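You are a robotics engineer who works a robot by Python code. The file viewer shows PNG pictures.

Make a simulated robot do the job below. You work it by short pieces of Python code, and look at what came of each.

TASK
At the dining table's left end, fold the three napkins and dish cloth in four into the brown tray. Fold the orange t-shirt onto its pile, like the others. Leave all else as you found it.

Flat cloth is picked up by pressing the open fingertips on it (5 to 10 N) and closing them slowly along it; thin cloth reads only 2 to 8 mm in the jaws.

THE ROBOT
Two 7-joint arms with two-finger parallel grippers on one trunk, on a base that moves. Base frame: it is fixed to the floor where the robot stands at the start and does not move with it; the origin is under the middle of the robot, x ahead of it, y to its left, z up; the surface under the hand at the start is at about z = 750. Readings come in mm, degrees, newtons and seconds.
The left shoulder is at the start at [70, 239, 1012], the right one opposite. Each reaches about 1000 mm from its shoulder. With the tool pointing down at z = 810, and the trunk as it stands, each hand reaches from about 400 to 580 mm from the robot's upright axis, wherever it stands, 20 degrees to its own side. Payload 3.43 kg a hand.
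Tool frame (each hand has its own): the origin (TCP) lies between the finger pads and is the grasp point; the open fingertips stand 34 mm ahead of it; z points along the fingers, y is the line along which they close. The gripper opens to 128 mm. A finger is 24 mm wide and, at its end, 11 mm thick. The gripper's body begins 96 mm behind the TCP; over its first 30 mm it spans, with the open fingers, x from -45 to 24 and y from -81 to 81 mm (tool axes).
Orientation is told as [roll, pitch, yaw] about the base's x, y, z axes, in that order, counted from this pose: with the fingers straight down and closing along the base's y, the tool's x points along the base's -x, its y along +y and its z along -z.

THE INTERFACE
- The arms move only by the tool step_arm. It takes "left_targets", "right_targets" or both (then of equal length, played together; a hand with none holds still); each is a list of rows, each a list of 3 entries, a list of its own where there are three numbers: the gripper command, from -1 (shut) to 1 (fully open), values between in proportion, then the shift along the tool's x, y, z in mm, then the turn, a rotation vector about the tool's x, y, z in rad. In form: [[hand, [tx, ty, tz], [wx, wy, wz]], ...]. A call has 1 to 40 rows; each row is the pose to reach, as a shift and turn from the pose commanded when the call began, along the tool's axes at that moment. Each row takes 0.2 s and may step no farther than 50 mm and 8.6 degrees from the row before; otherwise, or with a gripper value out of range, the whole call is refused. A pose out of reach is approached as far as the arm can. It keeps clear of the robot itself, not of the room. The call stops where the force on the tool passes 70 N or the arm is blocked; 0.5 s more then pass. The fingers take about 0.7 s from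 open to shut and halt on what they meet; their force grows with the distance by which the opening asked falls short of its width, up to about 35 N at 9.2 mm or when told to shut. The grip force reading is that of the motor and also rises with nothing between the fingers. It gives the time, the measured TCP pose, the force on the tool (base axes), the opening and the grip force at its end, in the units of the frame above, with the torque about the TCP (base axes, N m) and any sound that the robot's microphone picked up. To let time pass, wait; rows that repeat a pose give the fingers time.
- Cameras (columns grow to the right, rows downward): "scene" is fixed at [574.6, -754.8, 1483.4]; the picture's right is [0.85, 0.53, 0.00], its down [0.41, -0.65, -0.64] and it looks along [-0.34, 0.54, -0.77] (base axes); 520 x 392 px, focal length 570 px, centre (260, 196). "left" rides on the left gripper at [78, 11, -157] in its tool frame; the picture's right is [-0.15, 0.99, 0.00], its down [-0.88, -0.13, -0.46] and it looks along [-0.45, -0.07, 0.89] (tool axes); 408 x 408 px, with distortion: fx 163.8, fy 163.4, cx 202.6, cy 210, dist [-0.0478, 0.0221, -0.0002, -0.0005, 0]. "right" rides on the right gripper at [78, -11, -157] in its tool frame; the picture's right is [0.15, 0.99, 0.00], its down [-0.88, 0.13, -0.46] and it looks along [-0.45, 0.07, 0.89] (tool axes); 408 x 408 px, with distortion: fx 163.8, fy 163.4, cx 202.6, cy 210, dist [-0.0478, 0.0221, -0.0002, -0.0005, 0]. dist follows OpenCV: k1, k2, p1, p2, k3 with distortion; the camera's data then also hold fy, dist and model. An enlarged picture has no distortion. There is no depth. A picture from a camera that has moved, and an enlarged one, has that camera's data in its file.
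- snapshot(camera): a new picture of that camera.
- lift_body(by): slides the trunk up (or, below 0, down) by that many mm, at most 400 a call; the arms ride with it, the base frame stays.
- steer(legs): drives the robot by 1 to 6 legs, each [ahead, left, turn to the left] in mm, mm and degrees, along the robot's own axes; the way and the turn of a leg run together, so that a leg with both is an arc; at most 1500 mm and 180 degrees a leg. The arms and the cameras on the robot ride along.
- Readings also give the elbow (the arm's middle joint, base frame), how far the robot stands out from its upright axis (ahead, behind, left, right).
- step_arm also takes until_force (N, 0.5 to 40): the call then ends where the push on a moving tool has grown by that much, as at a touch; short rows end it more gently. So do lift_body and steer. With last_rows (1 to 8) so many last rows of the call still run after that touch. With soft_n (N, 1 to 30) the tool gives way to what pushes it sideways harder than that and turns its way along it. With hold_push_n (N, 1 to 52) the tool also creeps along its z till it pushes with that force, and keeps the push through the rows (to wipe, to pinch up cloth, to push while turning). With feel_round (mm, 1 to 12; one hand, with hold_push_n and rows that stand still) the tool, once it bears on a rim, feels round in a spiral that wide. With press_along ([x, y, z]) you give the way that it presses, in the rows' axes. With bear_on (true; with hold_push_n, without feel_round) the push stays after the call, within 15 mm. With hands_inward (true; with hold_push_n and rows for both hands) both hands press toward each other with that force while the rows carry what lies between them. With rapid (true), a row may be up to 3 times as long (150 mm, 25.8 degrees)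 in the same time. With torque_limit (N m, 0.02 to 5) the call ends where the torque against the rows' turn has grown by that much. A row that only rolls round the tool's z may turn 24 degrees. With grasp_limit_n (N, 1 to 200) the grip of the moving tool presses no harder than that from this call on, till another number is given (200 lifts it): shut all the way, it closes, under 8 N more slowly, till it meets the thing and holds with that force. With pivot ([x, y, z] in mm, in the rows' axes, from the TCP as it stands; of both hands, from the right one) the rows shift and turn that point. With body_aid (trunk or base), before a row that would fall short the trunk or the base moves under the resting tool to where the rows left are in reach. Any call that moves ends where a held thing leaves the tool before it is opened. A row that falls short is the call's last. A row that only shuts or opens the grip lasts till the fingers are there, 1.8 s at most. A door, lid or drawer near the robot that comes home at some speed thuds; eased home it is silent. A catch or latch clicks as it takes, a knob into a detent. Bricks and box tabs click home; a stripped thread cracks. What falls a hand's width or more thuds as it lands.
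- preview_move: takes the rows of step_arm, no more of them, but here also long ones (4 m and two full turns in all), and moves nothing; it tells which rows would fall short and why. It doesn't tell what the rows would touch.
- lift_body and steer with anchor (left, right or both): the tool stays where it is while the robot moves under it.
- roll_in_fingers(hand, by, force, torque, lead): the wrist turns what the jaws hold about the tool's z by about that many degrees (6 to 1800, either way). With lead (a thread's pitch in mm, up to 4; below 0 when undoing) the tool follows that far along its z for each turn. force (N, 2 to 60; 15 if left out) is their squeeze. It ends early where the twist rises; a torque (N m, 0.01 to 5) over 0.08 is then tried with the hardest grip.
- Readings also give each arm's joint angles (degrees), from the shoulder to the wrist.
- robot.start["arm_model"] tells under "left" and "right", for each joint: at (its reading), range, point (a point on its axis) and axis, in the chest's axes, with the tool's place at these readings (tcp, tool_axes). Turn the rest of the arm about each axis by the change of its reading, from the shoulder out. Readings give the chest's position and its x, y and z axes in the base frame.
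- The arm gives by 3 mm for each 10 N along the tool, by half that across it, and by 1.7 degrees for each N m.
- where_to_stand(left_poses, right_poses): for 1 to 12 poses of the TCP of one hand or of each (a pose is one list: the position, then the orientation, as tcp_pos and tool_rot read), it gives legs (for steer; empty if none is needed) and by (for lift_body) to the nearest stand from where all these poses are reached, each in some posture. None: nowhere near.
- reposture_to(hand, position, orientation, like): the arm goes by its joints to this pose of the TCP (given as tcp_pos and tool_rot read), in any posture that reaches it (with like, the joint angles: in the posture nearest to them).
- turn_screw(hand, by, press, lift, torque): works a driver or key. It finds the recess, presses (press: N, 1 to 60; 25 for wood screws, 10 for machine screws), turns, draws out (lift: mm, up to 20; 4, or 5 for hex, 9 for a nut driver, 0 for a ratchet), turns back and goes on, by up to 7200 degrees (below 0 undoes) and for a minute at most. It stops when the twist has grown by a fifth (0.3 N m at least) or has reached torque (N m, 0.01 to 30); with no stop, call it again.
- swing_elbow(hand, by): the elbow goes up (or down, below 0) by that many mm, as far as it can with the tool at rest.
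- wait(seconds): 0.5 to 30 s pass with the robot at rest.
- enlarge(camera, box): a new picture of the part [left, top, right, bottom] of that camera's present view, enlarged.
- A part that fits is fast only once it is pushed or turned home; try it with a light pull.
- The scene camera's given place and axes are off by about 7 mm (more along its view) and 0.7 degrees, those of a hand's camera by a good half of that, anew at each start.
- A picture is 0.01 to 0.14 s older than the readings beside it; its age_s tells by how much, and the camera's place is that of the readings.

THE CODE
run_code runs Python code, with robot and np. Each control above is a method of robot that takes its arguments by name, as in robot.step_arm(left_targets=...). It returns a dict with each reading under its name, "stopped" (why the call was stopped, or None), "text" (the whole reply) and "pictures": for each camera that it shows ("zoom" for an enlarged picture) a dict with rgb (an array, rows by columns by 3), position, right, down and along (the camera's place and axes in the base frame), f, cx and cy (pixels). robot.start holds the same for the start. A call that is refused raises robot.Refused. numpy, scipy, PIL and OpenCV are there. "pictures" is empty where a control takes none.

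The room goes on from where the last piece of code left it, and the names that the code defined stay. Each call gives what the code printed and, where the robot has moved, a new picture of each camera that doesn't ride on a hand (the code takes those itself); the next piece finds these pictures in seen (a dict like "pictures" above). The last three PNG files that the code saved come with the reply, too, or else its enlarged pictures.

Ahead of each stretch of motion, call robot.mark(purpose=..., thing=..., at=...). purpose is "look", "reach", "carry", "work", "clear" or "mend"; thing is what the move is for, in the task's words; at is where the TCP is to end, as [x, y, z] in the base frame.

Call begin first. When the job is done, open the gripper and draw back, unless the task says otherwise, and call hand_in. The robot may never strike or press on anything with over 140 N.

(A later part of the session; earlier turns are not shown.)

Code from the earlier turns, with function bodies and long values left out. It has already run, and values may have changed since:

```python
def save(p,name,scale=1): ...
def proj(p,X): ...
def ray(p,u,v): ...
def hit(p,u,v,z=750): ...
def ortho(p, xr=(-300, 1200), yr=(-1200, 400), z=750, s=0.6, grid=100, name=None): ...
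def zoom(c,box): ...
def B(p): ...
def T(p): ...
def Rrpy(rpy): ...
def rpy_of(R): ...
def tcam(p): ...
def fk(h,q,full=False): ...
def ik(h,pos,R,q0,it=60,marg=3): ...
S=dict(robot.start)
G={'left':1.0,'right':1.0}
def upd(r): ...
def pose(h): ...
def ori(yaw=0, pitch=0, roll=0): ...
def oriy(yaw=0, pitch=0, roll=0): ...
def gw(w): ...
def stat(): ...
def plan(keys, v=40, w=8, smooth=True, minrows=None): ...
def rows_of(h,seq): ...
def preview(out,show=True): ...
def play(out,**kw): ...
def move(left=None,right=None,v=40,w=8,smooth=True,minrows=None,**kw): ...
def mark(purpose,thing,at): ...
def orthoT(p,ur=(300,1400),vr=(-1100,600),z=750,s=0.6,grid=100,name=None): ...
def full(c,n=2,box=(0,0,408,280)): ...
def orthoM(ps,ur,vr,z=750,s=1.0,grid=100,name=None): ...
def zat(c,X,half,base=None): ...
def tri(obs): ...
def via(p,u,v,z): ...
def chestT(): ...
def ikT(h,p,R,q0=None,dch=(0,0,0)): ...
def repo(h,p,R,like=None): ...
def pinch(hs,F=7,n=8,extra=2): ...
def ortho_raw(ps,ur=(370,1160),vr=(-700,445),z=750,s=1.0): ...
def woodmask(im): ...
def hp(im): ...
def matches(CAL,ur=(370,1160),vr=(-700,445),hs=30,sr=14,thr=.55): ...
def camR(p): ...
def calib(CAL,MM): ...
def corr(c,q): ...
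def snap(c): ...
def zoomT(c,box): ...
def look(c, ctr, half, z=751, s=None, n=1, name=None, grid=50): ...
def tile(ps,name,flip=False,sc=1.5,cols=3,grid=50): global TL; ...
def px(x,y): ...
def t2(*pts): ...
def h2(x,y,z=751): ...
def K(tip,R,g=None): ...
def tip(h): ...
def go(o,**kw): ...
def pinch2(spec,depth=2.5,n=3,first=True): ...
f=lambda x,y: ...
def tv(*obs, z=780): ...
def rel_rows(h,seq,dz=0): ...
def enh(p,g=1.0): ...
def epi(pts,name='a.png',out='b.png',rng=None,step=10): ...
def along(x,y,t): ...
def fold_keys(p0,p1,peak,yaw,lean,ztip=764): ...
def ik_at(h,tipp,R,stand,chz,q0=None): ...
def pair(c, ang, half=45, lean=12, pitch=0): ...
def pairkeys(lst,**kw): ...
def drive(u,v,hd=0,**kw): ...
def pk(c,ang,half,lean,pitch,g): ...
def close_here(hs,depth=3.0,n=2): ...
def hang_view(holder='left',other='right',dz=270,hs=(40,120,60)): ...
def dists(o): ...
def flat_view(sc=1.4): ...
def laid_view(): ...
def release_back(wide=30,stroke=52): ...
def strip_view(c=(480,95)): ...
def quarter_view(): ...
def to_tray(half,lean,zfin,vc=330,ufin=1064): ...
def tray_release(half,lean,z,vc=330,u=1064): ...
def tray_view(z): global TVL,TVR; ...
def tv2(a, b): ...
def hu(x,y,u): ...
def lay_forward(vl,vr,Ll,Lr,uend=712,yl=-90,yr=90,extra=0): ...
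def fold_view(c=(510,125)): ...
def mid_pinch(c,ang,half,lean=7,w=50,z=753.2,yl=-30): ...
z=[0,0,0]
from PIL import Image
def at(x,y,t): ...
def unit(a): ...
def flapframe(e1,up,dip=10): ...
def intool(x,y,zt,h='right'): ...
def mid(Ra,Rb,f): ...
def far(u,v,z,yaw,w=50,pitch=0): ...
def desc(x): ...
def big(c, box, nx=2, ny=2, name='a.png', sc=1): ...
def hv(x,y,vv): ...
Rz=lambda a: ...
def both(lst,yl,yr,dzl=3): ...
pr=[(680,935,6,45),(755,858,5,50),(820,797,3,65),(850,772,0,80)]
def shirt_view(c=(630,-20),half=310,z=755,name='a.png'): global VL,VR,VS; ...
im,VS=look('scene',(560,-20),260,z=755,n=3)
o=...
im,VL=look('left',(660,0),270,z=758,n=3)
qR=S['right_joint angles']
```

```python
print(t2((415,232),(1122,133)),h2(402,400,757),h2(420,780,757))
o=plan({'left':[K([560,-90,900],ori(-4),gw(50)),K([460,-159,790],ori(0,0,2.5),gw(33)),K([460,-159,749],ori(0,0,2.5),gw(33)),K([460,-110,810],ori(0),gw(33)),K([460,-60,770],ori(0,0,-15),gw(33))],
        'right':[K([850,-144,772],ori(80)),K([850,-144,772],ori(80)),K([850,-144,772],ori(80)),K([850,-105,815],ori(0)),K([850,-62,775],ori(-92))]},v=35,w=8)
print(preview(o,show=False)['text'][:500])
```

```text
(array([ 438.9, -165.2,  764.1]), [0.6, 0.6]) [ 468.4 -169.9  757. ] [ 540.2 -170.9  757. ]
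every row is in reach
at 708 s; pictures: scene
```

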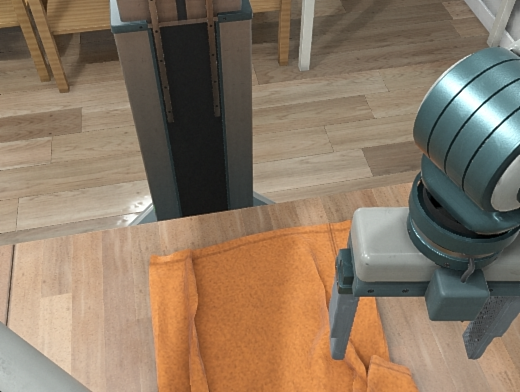

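```python
def press_close(hs,w,push=7):
    kw={}
    for h in hs:
        ww=w[h] if isinstance(w,dict) else w
        kw[h+'_targets']=[[gw(ww),z,z]]+[[gw(ww+(12.5-ww)*f),z,z] for f in(1/3,2/3,1)]+[[-1,z,z]]
    r=upd(robot.step_arm(hold_push_n=push,**kw))
    for h in hs:G[h]=-1
    return r
z=[0,0,0]
mark('reach','orange t-shirt',[460,-161,786])
R=ori(0,0,2.5)
go(plan({'left':[K([560,-90,900],ori(-4),gw(50)),K([460,-161,790],R,gw(35)),K([460,-161,760],R,gw(35)),K([460,-161,749],R,gw(35))]},v=[40,32,16,6]));stat()
tile([enh(zat('left',[460,-160,755],45)),enh(zat('scene',[460,-160,755],45),.6)],'b.png',sc=1.4)
press_close(['left'],35);stat()
tile([enh(zat('left',[460,-160,755],45)),enh(zat('scene',[460,-160,755],45),.6)],'a.png',sc=1.4)
```

```text
left tcp [ 460. -165.  786.] tip [ 459. -164.  752.] rpy [3. 0. 0.] w 34.5 gf 0.1 F [ 0.2 -0.6  0.8] q [63, -3, -117, 106, 58, -78, 120] elb [ 595.  118. 1122.]
right tcp [ 850. -144.  806.] tip [ 850. -144.  772.] rpy [ 0.  0. 80.] w 2.4 gf 35.6 F [-0.6 -0.2  0.7] q [75, 10, -112, 57, 90, -62, -30] elb [ 630. -351. 1204.]
robot [152. -67.] 0.2 chest z 1326.0 t 711.7 stopped None
left tcp [ 459. -165.  786.] tip [ 459. -163.  752.] rpy [3. 0. 0.] w 2.4 gf 35.0 F [0.6 1.5 7. ] q [63, -3, -117, 106, 58, -78, 120] elb [ 594.  118. 1121.]
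right tcp [ 850. -144.  806.] tip [ 850. -144.  772.] rpy [ 0.  0. 80.] w 2.4 gf 34.8 F [-0.6 -0.5  0.4] q [75, 10, -112, 57, 90, -62, -30] elb [ 630. -351. 1204.]
robot [152. -67.] 0.2 chest z 1326.0 t 715.2 stopped None
at 715 s; pictures: scene, b.png, a.png
```

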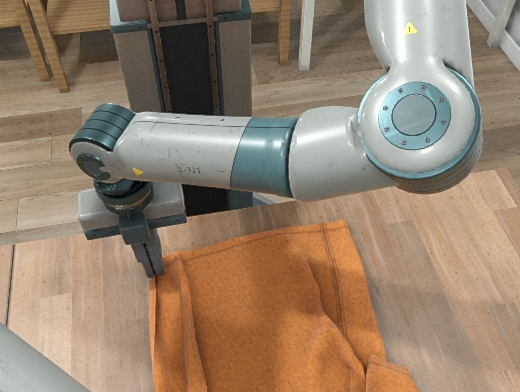

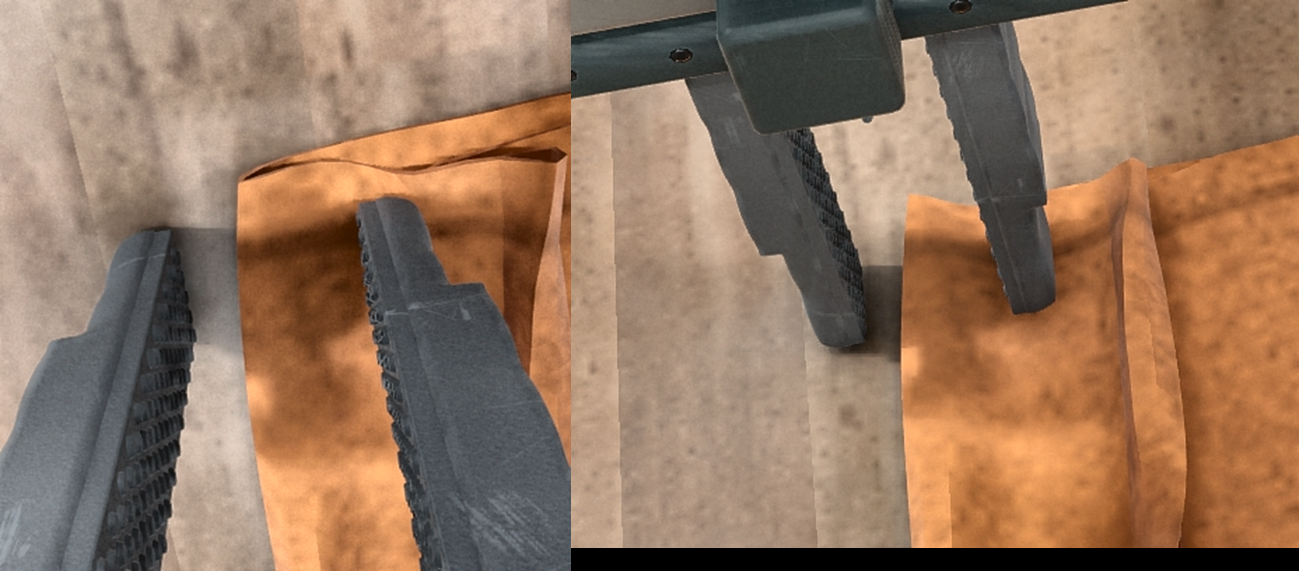

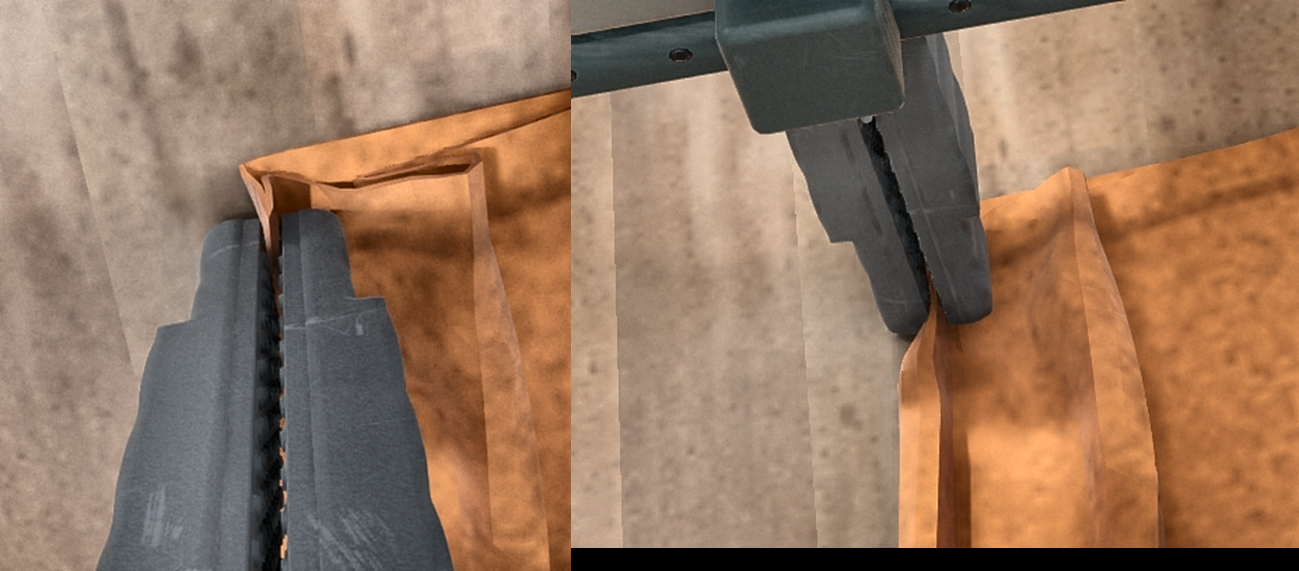

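```python
mark('work','orange t-shirt',[458,-58,800])
Lk=[K([459,-155,778],ori(0,0,2),-1),K([458,-130,806],ori(0,0,-2),-1),K([457,-98,818],ori(0,0,-8),-1),K([457,-68,802],ori(0,0,-15),-1),K([457,-53,773],ori(0,0,-20),-1)]
Rk_=[K([850,-140,792],ori(55),-1),K([850,-124,812],ori(20),-1),K([850,-103,820],ori(-18),-1),K([850,-82,810],ori(-55),-1),K([850,-70,786],ori(-88),-1)]
o=plan({'left':Lk,'right':Rk_},v=20,w=8.4);go(o);stat()
im,VS=look('scene',(560,-20),200,z=758,n=2)
tile([enh({'rgb':np.array(im)},.5),enh(zat('right',[790,-80,765],110))],'a.png',sc=1.4)
tile([enh(snap('left')),enh(snap('right'))],'b.png',sc=2)
```

```text
left tcp [458. -41. 801.] tip [458. -52. 769.] rpy [-20.   0.  -0.] w 2.4 gf 34.9 F [2.2 0.7 0.4] q [62, 28, -119, 128, 34, -58, 116] elb [ 557.  346. 1126.]
right tcp [851. -70. 820.] tip [851. -70. 786.] rpy [  0.   0. -88.] w 2.4 gf 34.8 F [-2.2 -0.6  0.8] q [76, 1, -114, 51, 94, -62, 140] elb [ 635. -285. 1213.]
robot [152. -67.] 0.2 chest z 1326.4 t 720.4 stopped None
at 720 s; pictures: scene, a.png, b.png
```

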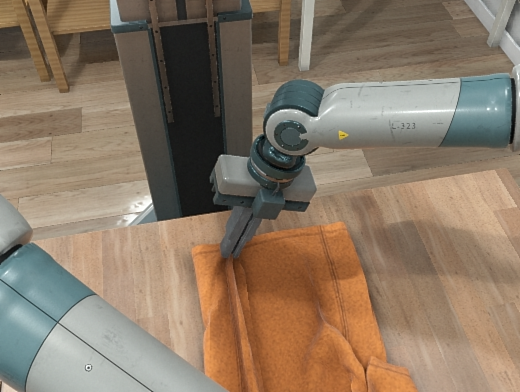

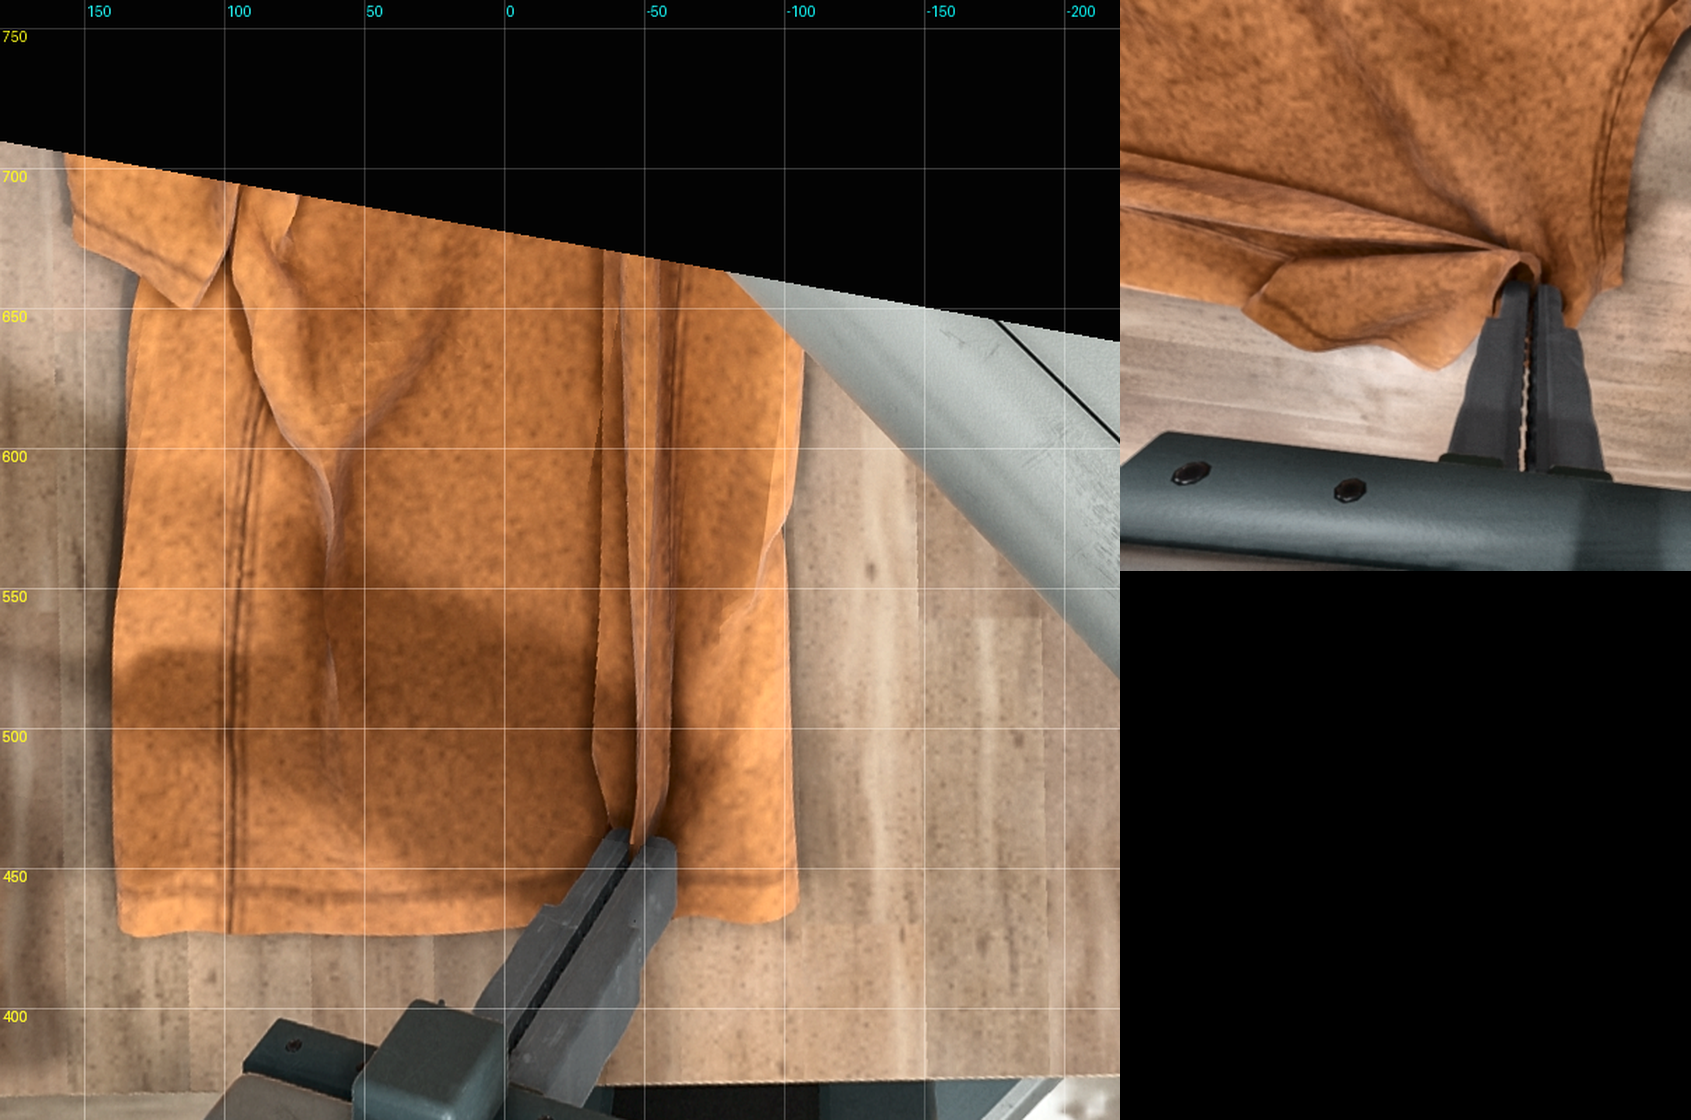

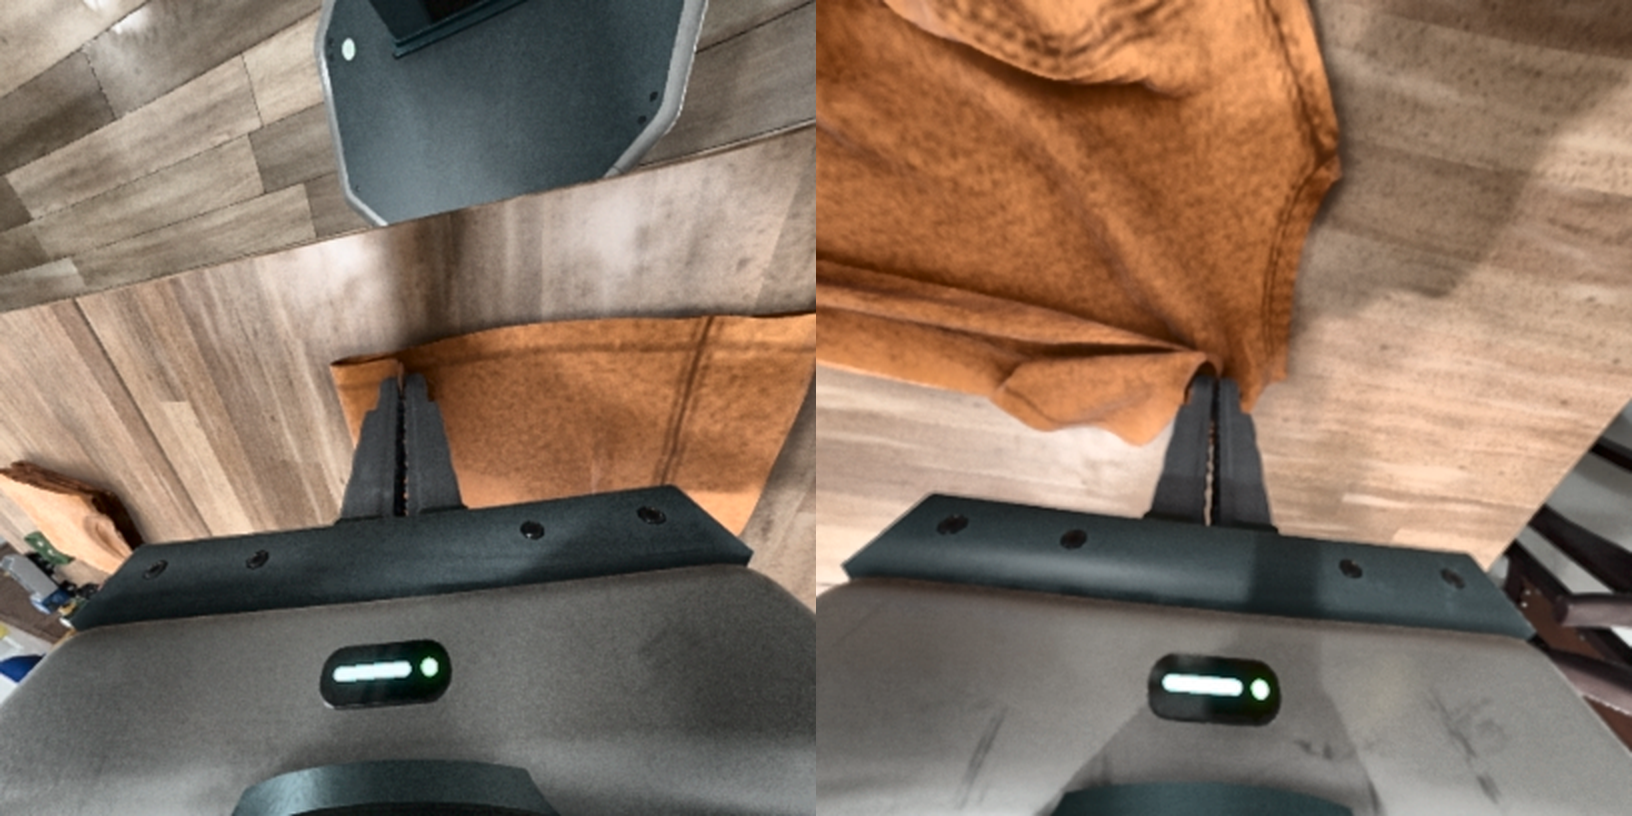

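```python
mark('clear','orange t-shirt',[770,-125,894])
Lk=[K([458,-52,767],ori(0,0,-14),gw(28)),K([458,-32,763],ori(0,0,-4),gw(30)),K([458,-14,762],ori(0,0,0),gw(30)),K([460,0,820],ori(0),gw(40)),K([480,90,860],ori(0),gw(40))]
Rk_=[K([851,-70,778],ori(-88),gw(24)),K([862,-70,771],ori(-88),gw(24)),K([876,-70,770],ori(-88),gw(24)),K([865,-80,835],ori(-62),gw(36)),K([775,-125,860],ori(-5),gw(50))]
go(plan({'left':Lk,'right':Rk_},v=[8,10,10,28,30],w=8,minrows=[2,1,1,1,1]));stat()
im,VR=look('right',(760,-20),180,z=762,n=2)
im2,VS=look('scene',(560,-20),180,z=758,n=2)
tile([enh({'rgb':np.array(im)},.5),enh({'rgb':np.array(im2)},.5)],'a.png',sc=1.15)
tile([enh(zat('right',[775,-105,765],65)),enh(zat('left',[775,-105,765],36))],'b.png',sc=2)
```

```text
left tcp [479.  90. 894.] tip [479.  90. 860.] rpy [-0. -0. -0.] w 40.5 gf 0.0 F [ 0.3  0.2 -0.6] q [78, 35, -121, 141, 53, -75, 113] elb [ 575.  396. 1236.]
right tcp [ 774. -125.  894.] tip [ 774. -125.  860.] rpy [ 0. -0. -5.] w 48.6 gf 0.1 F [-0.8 -0.2  0.2] q [86, 16, -115, 86, 87, -64, 76] elb [ 638. -400. 1282.]
robot [152. -67.] 0.2 chest z 1326.4 t 724.4 stopped None
at 724 s; pictures: scene, a.png, b.png
```

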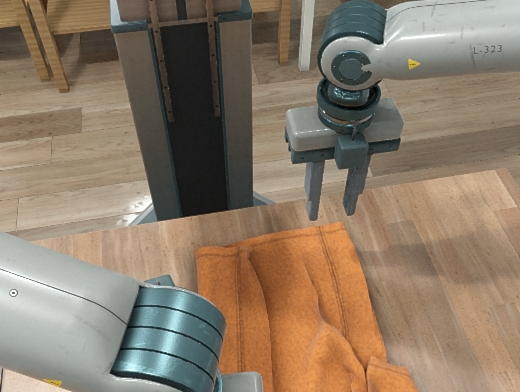

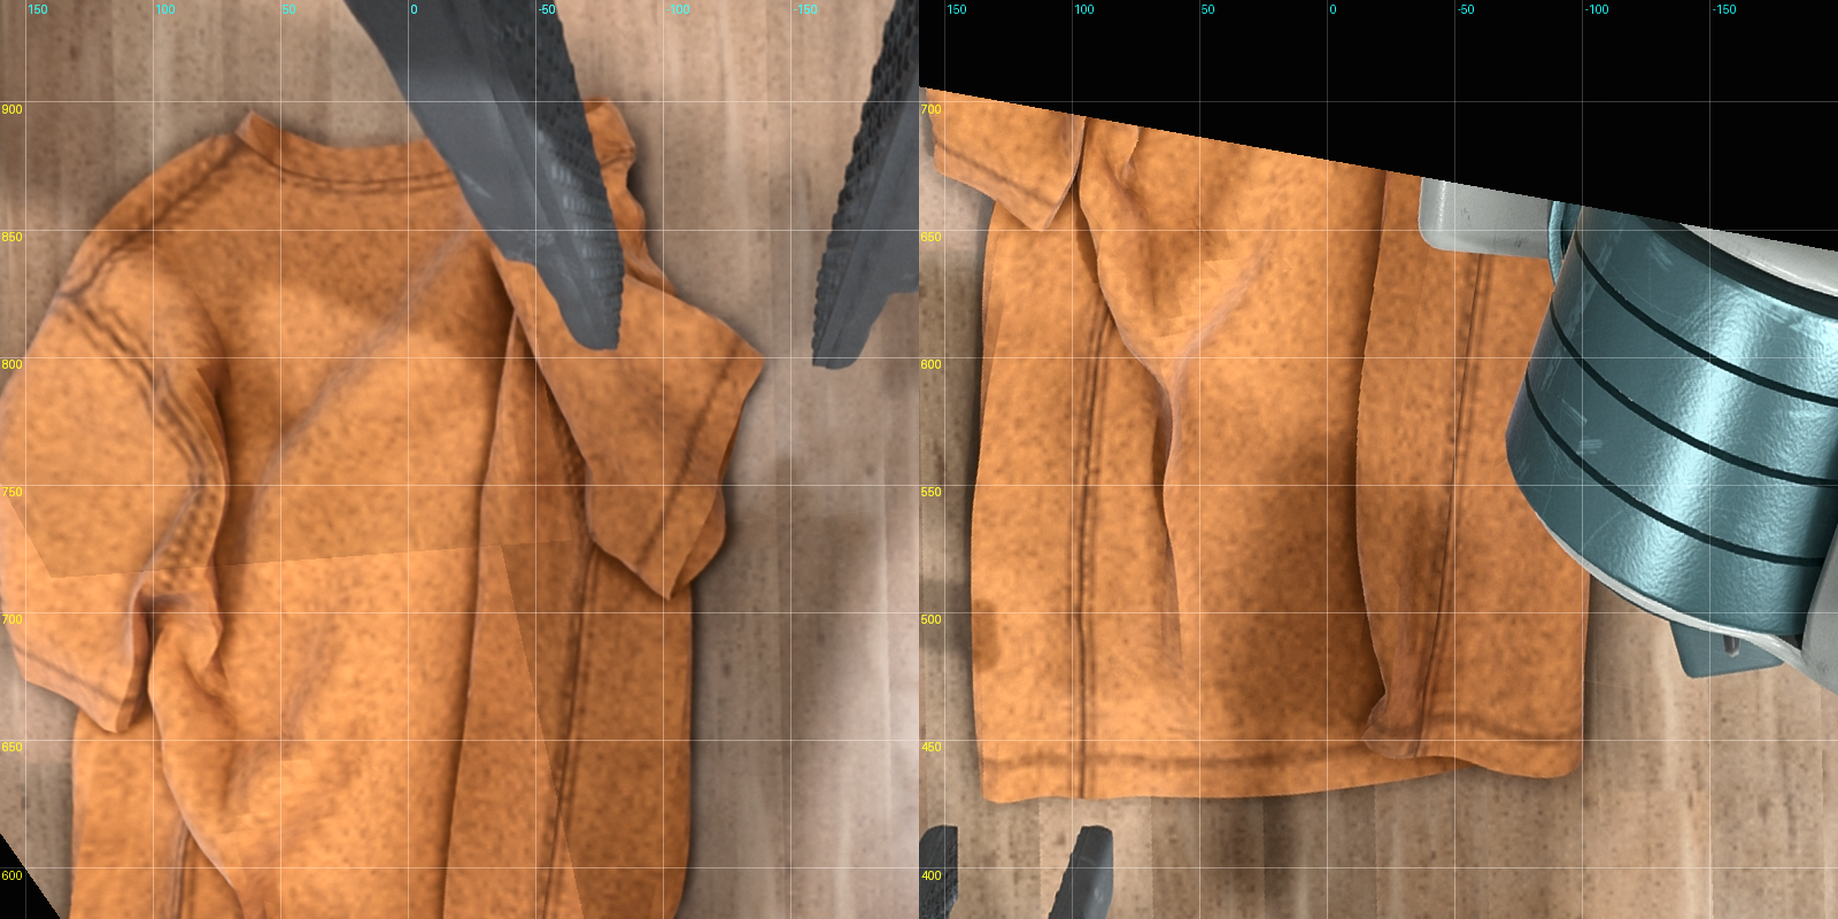

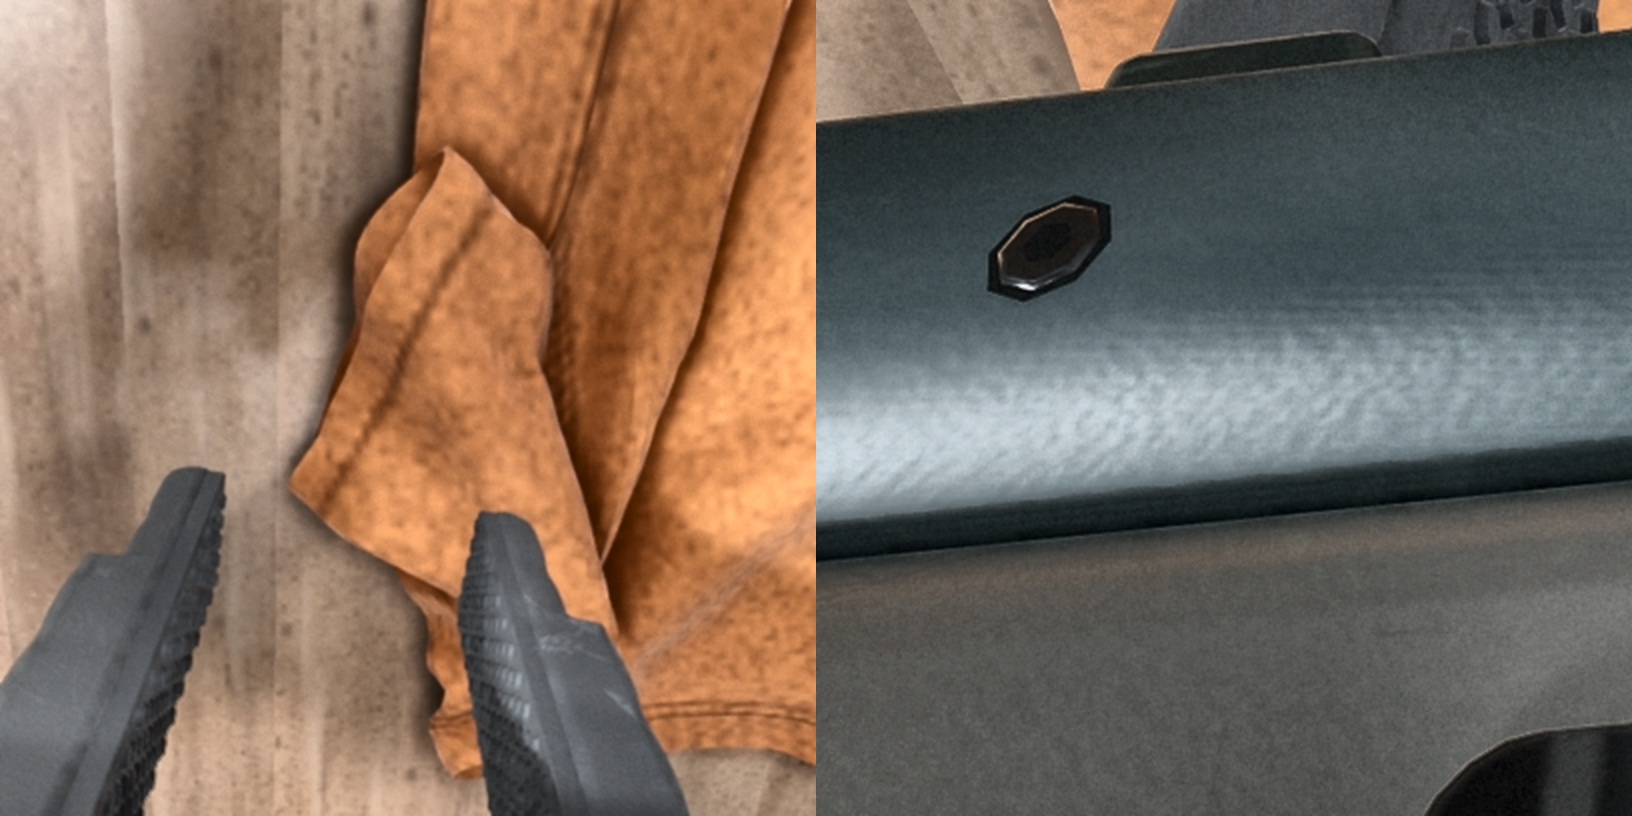

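```python
print(h2(291,485,755),h2(291,485,765))
mark('reach','orange t-shirt',[794,-131,786])
R=oriy(14,0,2.5)
go(plan({'right':[K([794,-130,790],R,gw(32)),K([794,-130,760],R,gw(32)),K([794,-130,749],R,gw(32))]},v=[30,16,6]));stat()
tile([enh(zat('right',[794,-130,755],45))],'b.png',sc=1.4)
press_close(['right'],32);stat()
tile([enh(zat('right',[794,-130,755],45))],'a.png',sc=1.4)
```

```text
[ 801.6 -138.9  755. ] [ 797.9 -138.4  765. ]
left tcp [479.  90. 894.] tip [479.  90. 860.] rpy [-0. -0. -0.] w 40.5 gf 0.0 F [ 0.3  0.4 -0.5] q [78, 35, -121, 141, 53, -75, 113] elb [ 575.  396. 1237.]
right tcp [ 795. -131.  786.] tip [ 795. -130.  752.] rpy [ 3.  0. 14.] w 31.8 gf 0.5 F [-1.7 -0.3  9.4] q [75, 13, -116, 69, 88, -56, 45] elb [ 627. -375. 1204.]
robot [152. -67.] 0.2 chest z 1327.0 t 726.6 stopped None
left tcp [479.  90. 894.] tip [479.  90. 860.] rpy [-0. -0. -0.] w 40.5 gf 0.0 F [ 0.3  0.2 -0.8] q [78, 35, -121, 141, 53, -75, 113] elb [ 575.  396. 1237.]
right tcp [ 796. -130.  787.] tip [ 795. -129.  753.] rpy [ 3.  0. 14.] w 3.6 gf 8.4 F [-1.9  0.6  7. ] q [75, 13, -115, 69, 88, -56, 45] elb [ 628. -374. 1204.]
robot [152. -67.] 0.2 chest z 1326.9 t 733.5 stopped None
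at 734 s; pictures: scene, b.png, a.png
```

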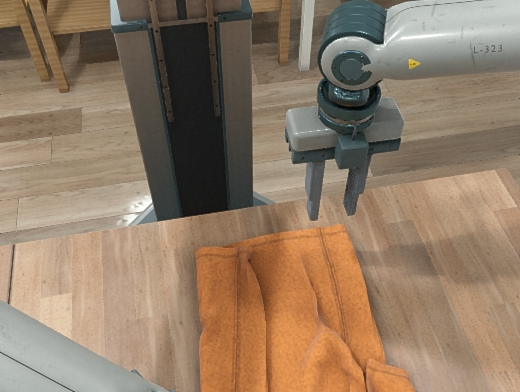

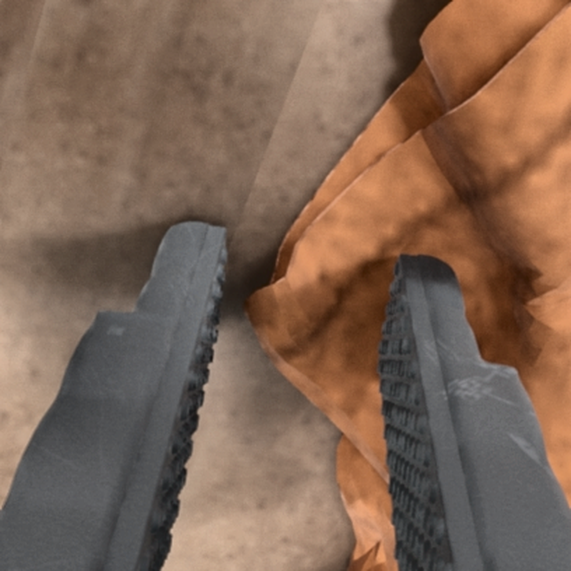

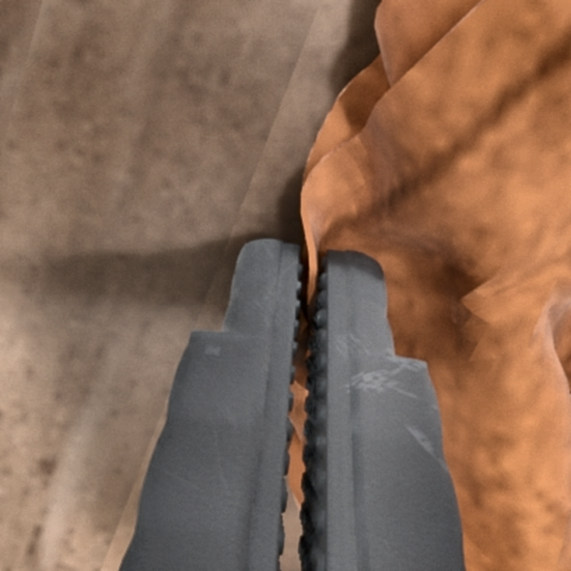

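```python
mark('work','orange t-shirt',[752,8,802])
go(plan({'right':[K([793,-122,782],oriy(14,0,2),-1),K([785,-98,815],oriy(15,0,-2),-1),K([774,-62,828],oriy(16,0,-8),-1),K([762,-24,810],oriy(17,0,-14),-1),K([754,0,772],oriy(17,0,-18),-1)]},v=[14,20,20,20,14]));stat()
mark('clear','orange t-shirt',[730,40,924])
go(plan({'right':[K([754,0,769],oriy(17,0,-12),gw(28)),K([748,20,765],oriy(17,0,-3),gw(30)),K([743,36,765],oriy(17,0,0),gw(30)),K([735,40,830],oriy(10),gw(50)),K([720,30,900],oriy(0),gw(90))]},v=[8,10,10,28,30],minrows=[2,1,1,1,1]));stat()
im,VR=look('right',(740,10),180,z=762,n=2)
im2,VS=look('scene',(560,10),180,z=758,n=2)
tile([enh({'rgb':np.array(im)},.5),enh({'rgb':np.array(im2)},.5)],'a.png',sc=1.15)
```

```text
left tcp [479.  91. 894.] tip [479.  91. 860.] rpy [-0. -0. -0.] w 40.5 gf 0.1 F [ 0.1  0.4 -0.3] q [78, 35, -121, 141, 53, -75, 113] elb [ 576.  395. 1236.]
right tcp [751.  10. 801.] tip [754.  -1. 769.] rpy [-19.   0.  17.] w 3.3 gf 7.7 F [-0.4 -0.7  1.2] q [74, -12, -120, 58, 80, -75, 61] elb [ 614. -190. 1198.]
robot [152. -67.] 0.2 chest z 1325.6 t 737.2 stopped None
left tcp [479.  90. 894.] tip [479.  90. 860.] rpy [-0. -0. -0.] w 40.5 gf 0.0 F [ 0.4  0.2 -0.3] q [79, 35, -121, 141, 53, -75, 113] elb [ 575.  396. 1236.]
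right tcp [719.  29. 934.] tip [720.  29. 900.] rpy [ 0. -0.  0.] w 90.0 gf 0.0 F [-0.3 -0.5  0.3] q [85, 1, -107, 84, 86, -72, 84] elb [ 647. -288. 1277.]
robot [152. -67.] 0.2 chest z 1324.5 t 740.2 stopped None
at 740 s; pictures: scene, a.png
```

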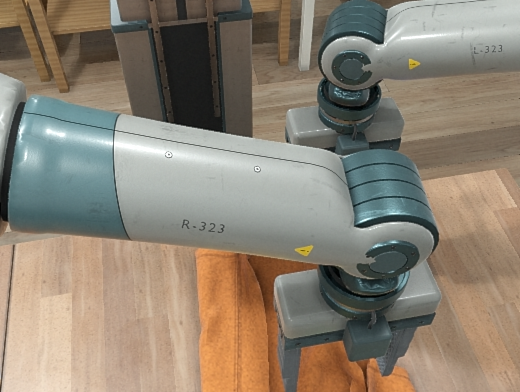

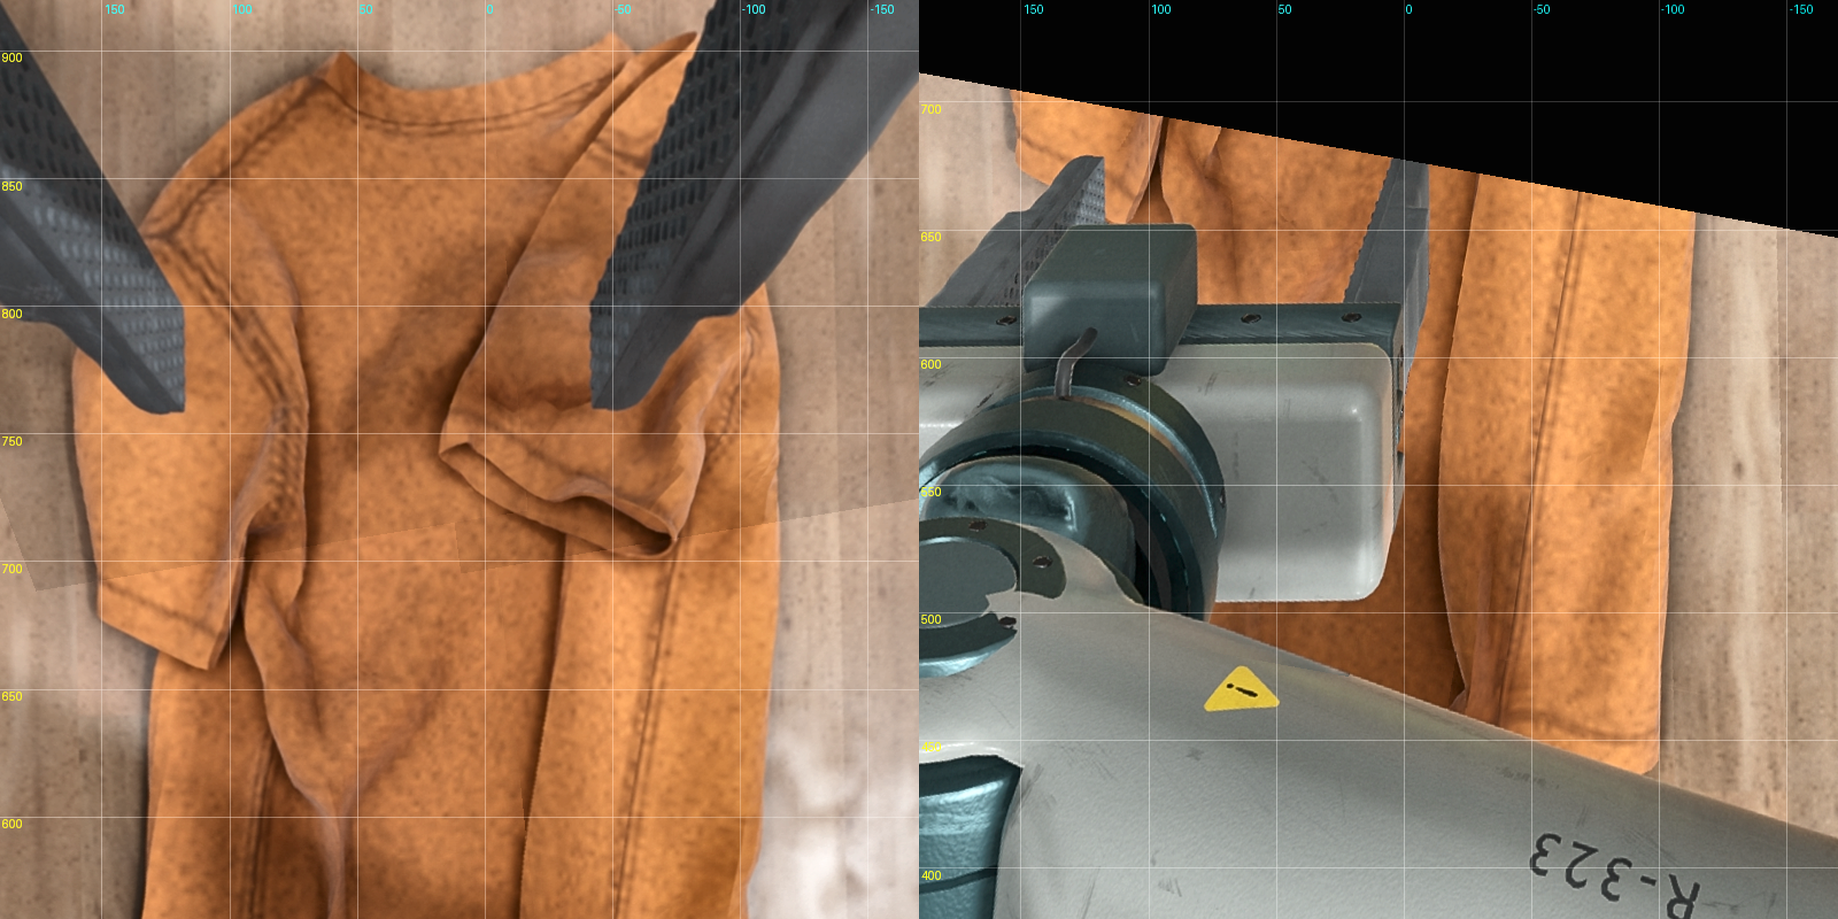

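```python
tile([enh(zat('right',[690,125,760],36)),enh(zat('left',[500,125,755],70)),enh(zat('scene',[680,135,760],40),.6)],'a.png',sc=1.4)
o=plan({'left':[K([475,125,800],ori(0,0,-2.5),gw(33)),K([475,125,750],ori(0,0,-2.5),gw(33)),K([475,95,795],ori(0),gw(33)),K([475,66,770],ori(0,0,18),gw(33))],
        'right':[K([683,143,810],oriy(35,0,-2),gw(32)),K([683,143,750],oriy(35,0,-2),gw(32)),K([712,50,850],ori(10),gw(32)),K([745,-50,780],oriy(-20,0,18),gw(32))]},v=35,w=8)
print(preview(o,show=False)['text'][:500])
```

```text
every row is in reach
at 740 s; pictures: scene, a.png
```

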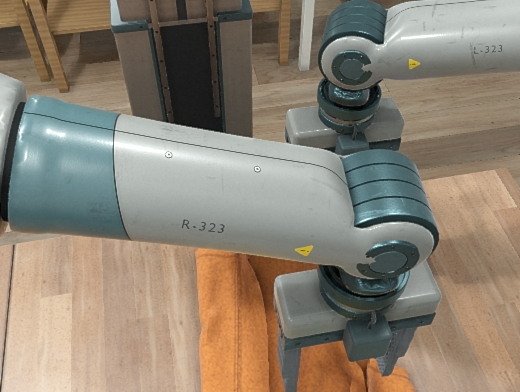

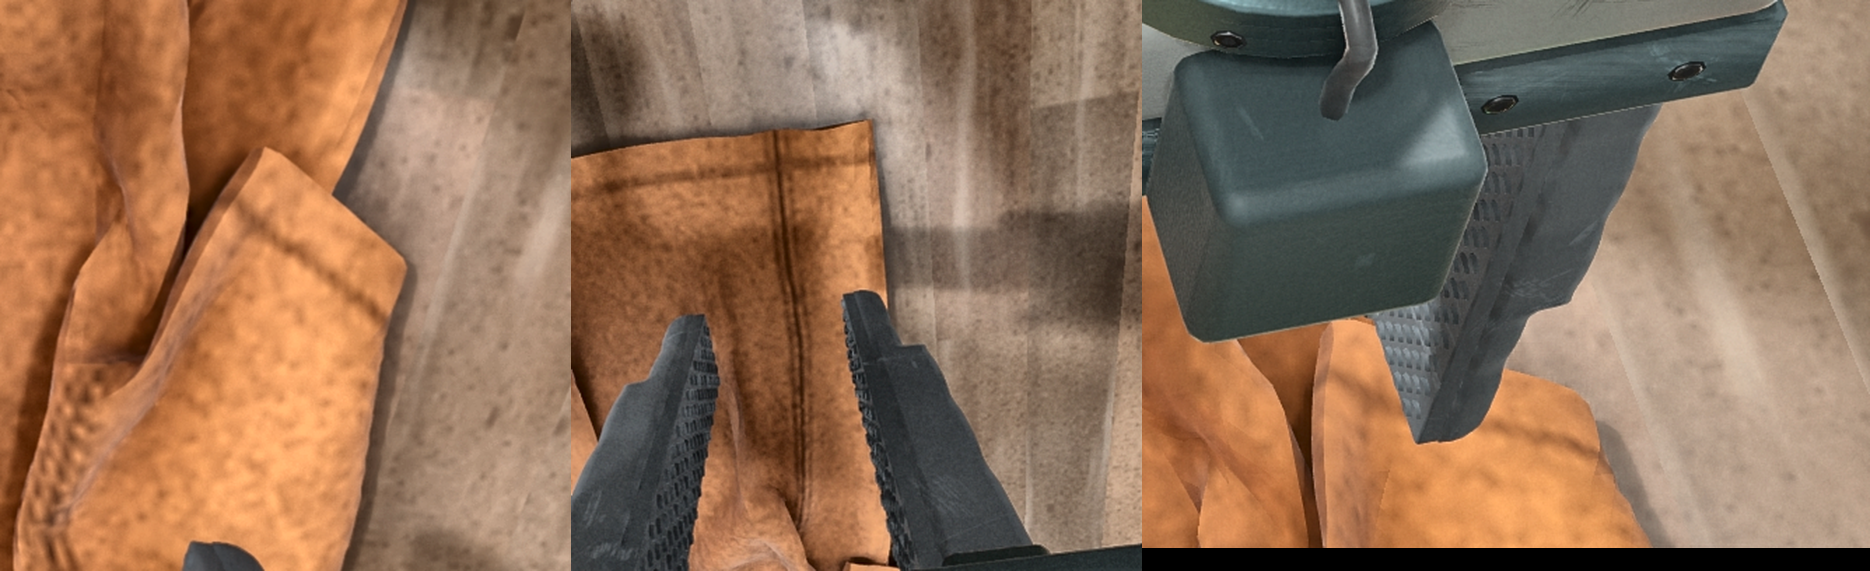

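```python
Xc,e=t2((407,264),(1592,402));print(Xc,e,h2(872,120,756),h2(884,280,756),h2(887,500,756),h2(335,192,757))
Xc=np.array([Xc[0],Xc[1],0]);inw=np.array([np.cos(np.radians(-55)),np.sin(np.radians(-55)),0])
cr=Xc+7*inw;ve=h2(884,280,756)[1];cl=np.array([472,ve-7,0]);print(cr,cl)
RL_=ori(0,0,-2.5);RR_=oriy(35,0,-2.5)
mark('reach','orange t-shirt',cr+[0,0,786])
go(plan({'left':[K(cl+[0,0,795],RL_,gw(32)),K(cl+[0,0,760],RL_,gw(32)),K(cl+[0,0,749.5],RL_,gw(32))],
         'right':[K(cr+[0,0,805],RR_,gw(32)),K(cr+[0,0,762],RR_,gw(32)),K(cr+[0,0,750.5],RR_,gw(32))]},v=[30,16,6]));stat()
tile([enh(zat('left',tip('left'),45)),enh(zat('right',tip('right'),45))],'a.png',sc=1.6)
```

```text
[678.2 151.6 762.3] [0.0, 0.0] [428.4 137.7 756. ] [497.3 137.9 756. ] [622.  130.9 756. ] [665.3 130.4 757. ]
[682.21503505 145.86593569   0.        ] [472.  130.9   0. ]
left tcp [472. 132. 785.] tip [472. 131. 751.] rpy [-2.  0. -0.] w 31.2 gf 0.0 F [0.9 1.4 5.6] q [65, 42, -124, 129, 40, -66, 103] elb [ 516.  440. 1172.]
right tcp [681. 148. 786.] tip [682. 146. 753.] rpy [-3. -0. 35.] w 32.1 gf 0.5 F [ 0.  -1.3  6.2] q [69, -20, -116, 54, 81, -66, 45] elb [ 582. -135. 1174.]
robot [152. -67.] 0.2 chest z 1327.7 t 742.7 stopped None
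at 743 s; pictures: scene, a.png
```

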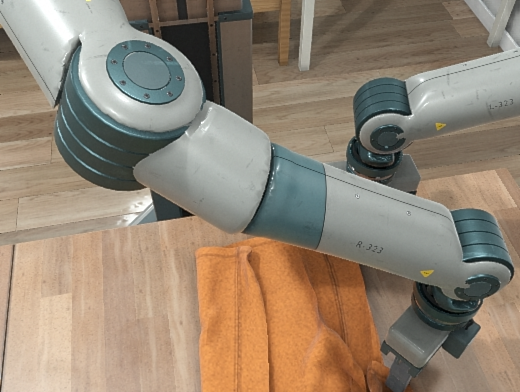

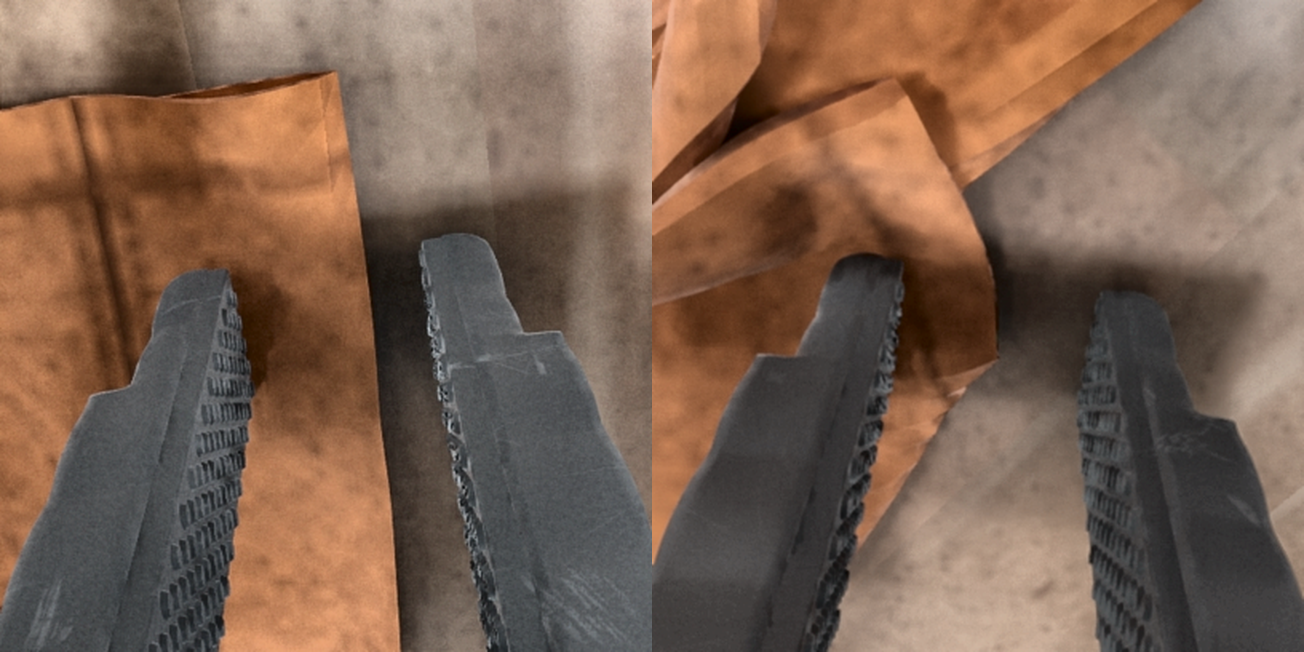

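```python
def close_inner(spec,dz=0.5):
    # spec: {hand: sign of tool y on which the finger that stays stands}
    kw={}
    for h,sg in spec.items():
        w0=S[h+'_width'];R=pose(h)[1];dn=R.T@np.array([0,0,-1.]);ax=R[:,1].copy();ax[2]=0;ax=R.T@unit(ax)
        rows=[[gw(w),(sg*(w0-w)/2*ax+dn*dz).tolist(),[0,0,0]] for w in np.linspace(w0,12.5,4)[1:]]
        rows+=[[-1,(sg*(w0-4)/2*ax+dn*dz).tolist(),[0,0,0]]]*2
        kw[h+'_targets']=rows
    r=upd(robot.step_arm(**kw))
    for h in spec:G[h]=-1
    return r
mark('reach','orange t-shirt',tip('right')+[8,-11,34])
close_inner({'left':-1,'right':-1});stat()
tile([enh(zat('left',tip('left'),45)),enh(zat('right',tip('right'),45))],'a.png',sc=1.6)
```

```text
left tcp [472. 120. 786.] tip [472. 118. 752.] rpy [-2. -0. -0.] w 3.0 gf 4.3 F [0.3 3.1 8.1] q [65, 41, -123, 129, 40, -67, 104] elb [ 522.  430. 1165.]
right tcp [689. 138. 787.] tip [690. 137. 753.] rpy [-2.  0. 35.] w 2.1 gf 35.2 F [-2.6  2.   9.3] q [69, -18, -115, 54, 82, -66, 44] elb [ 587. -144. 1175.]
robot [152. -67.] 0.4 chest z 1327.4 t 744.1 stopped None
at 744 s; pictures: scene, a.png
```

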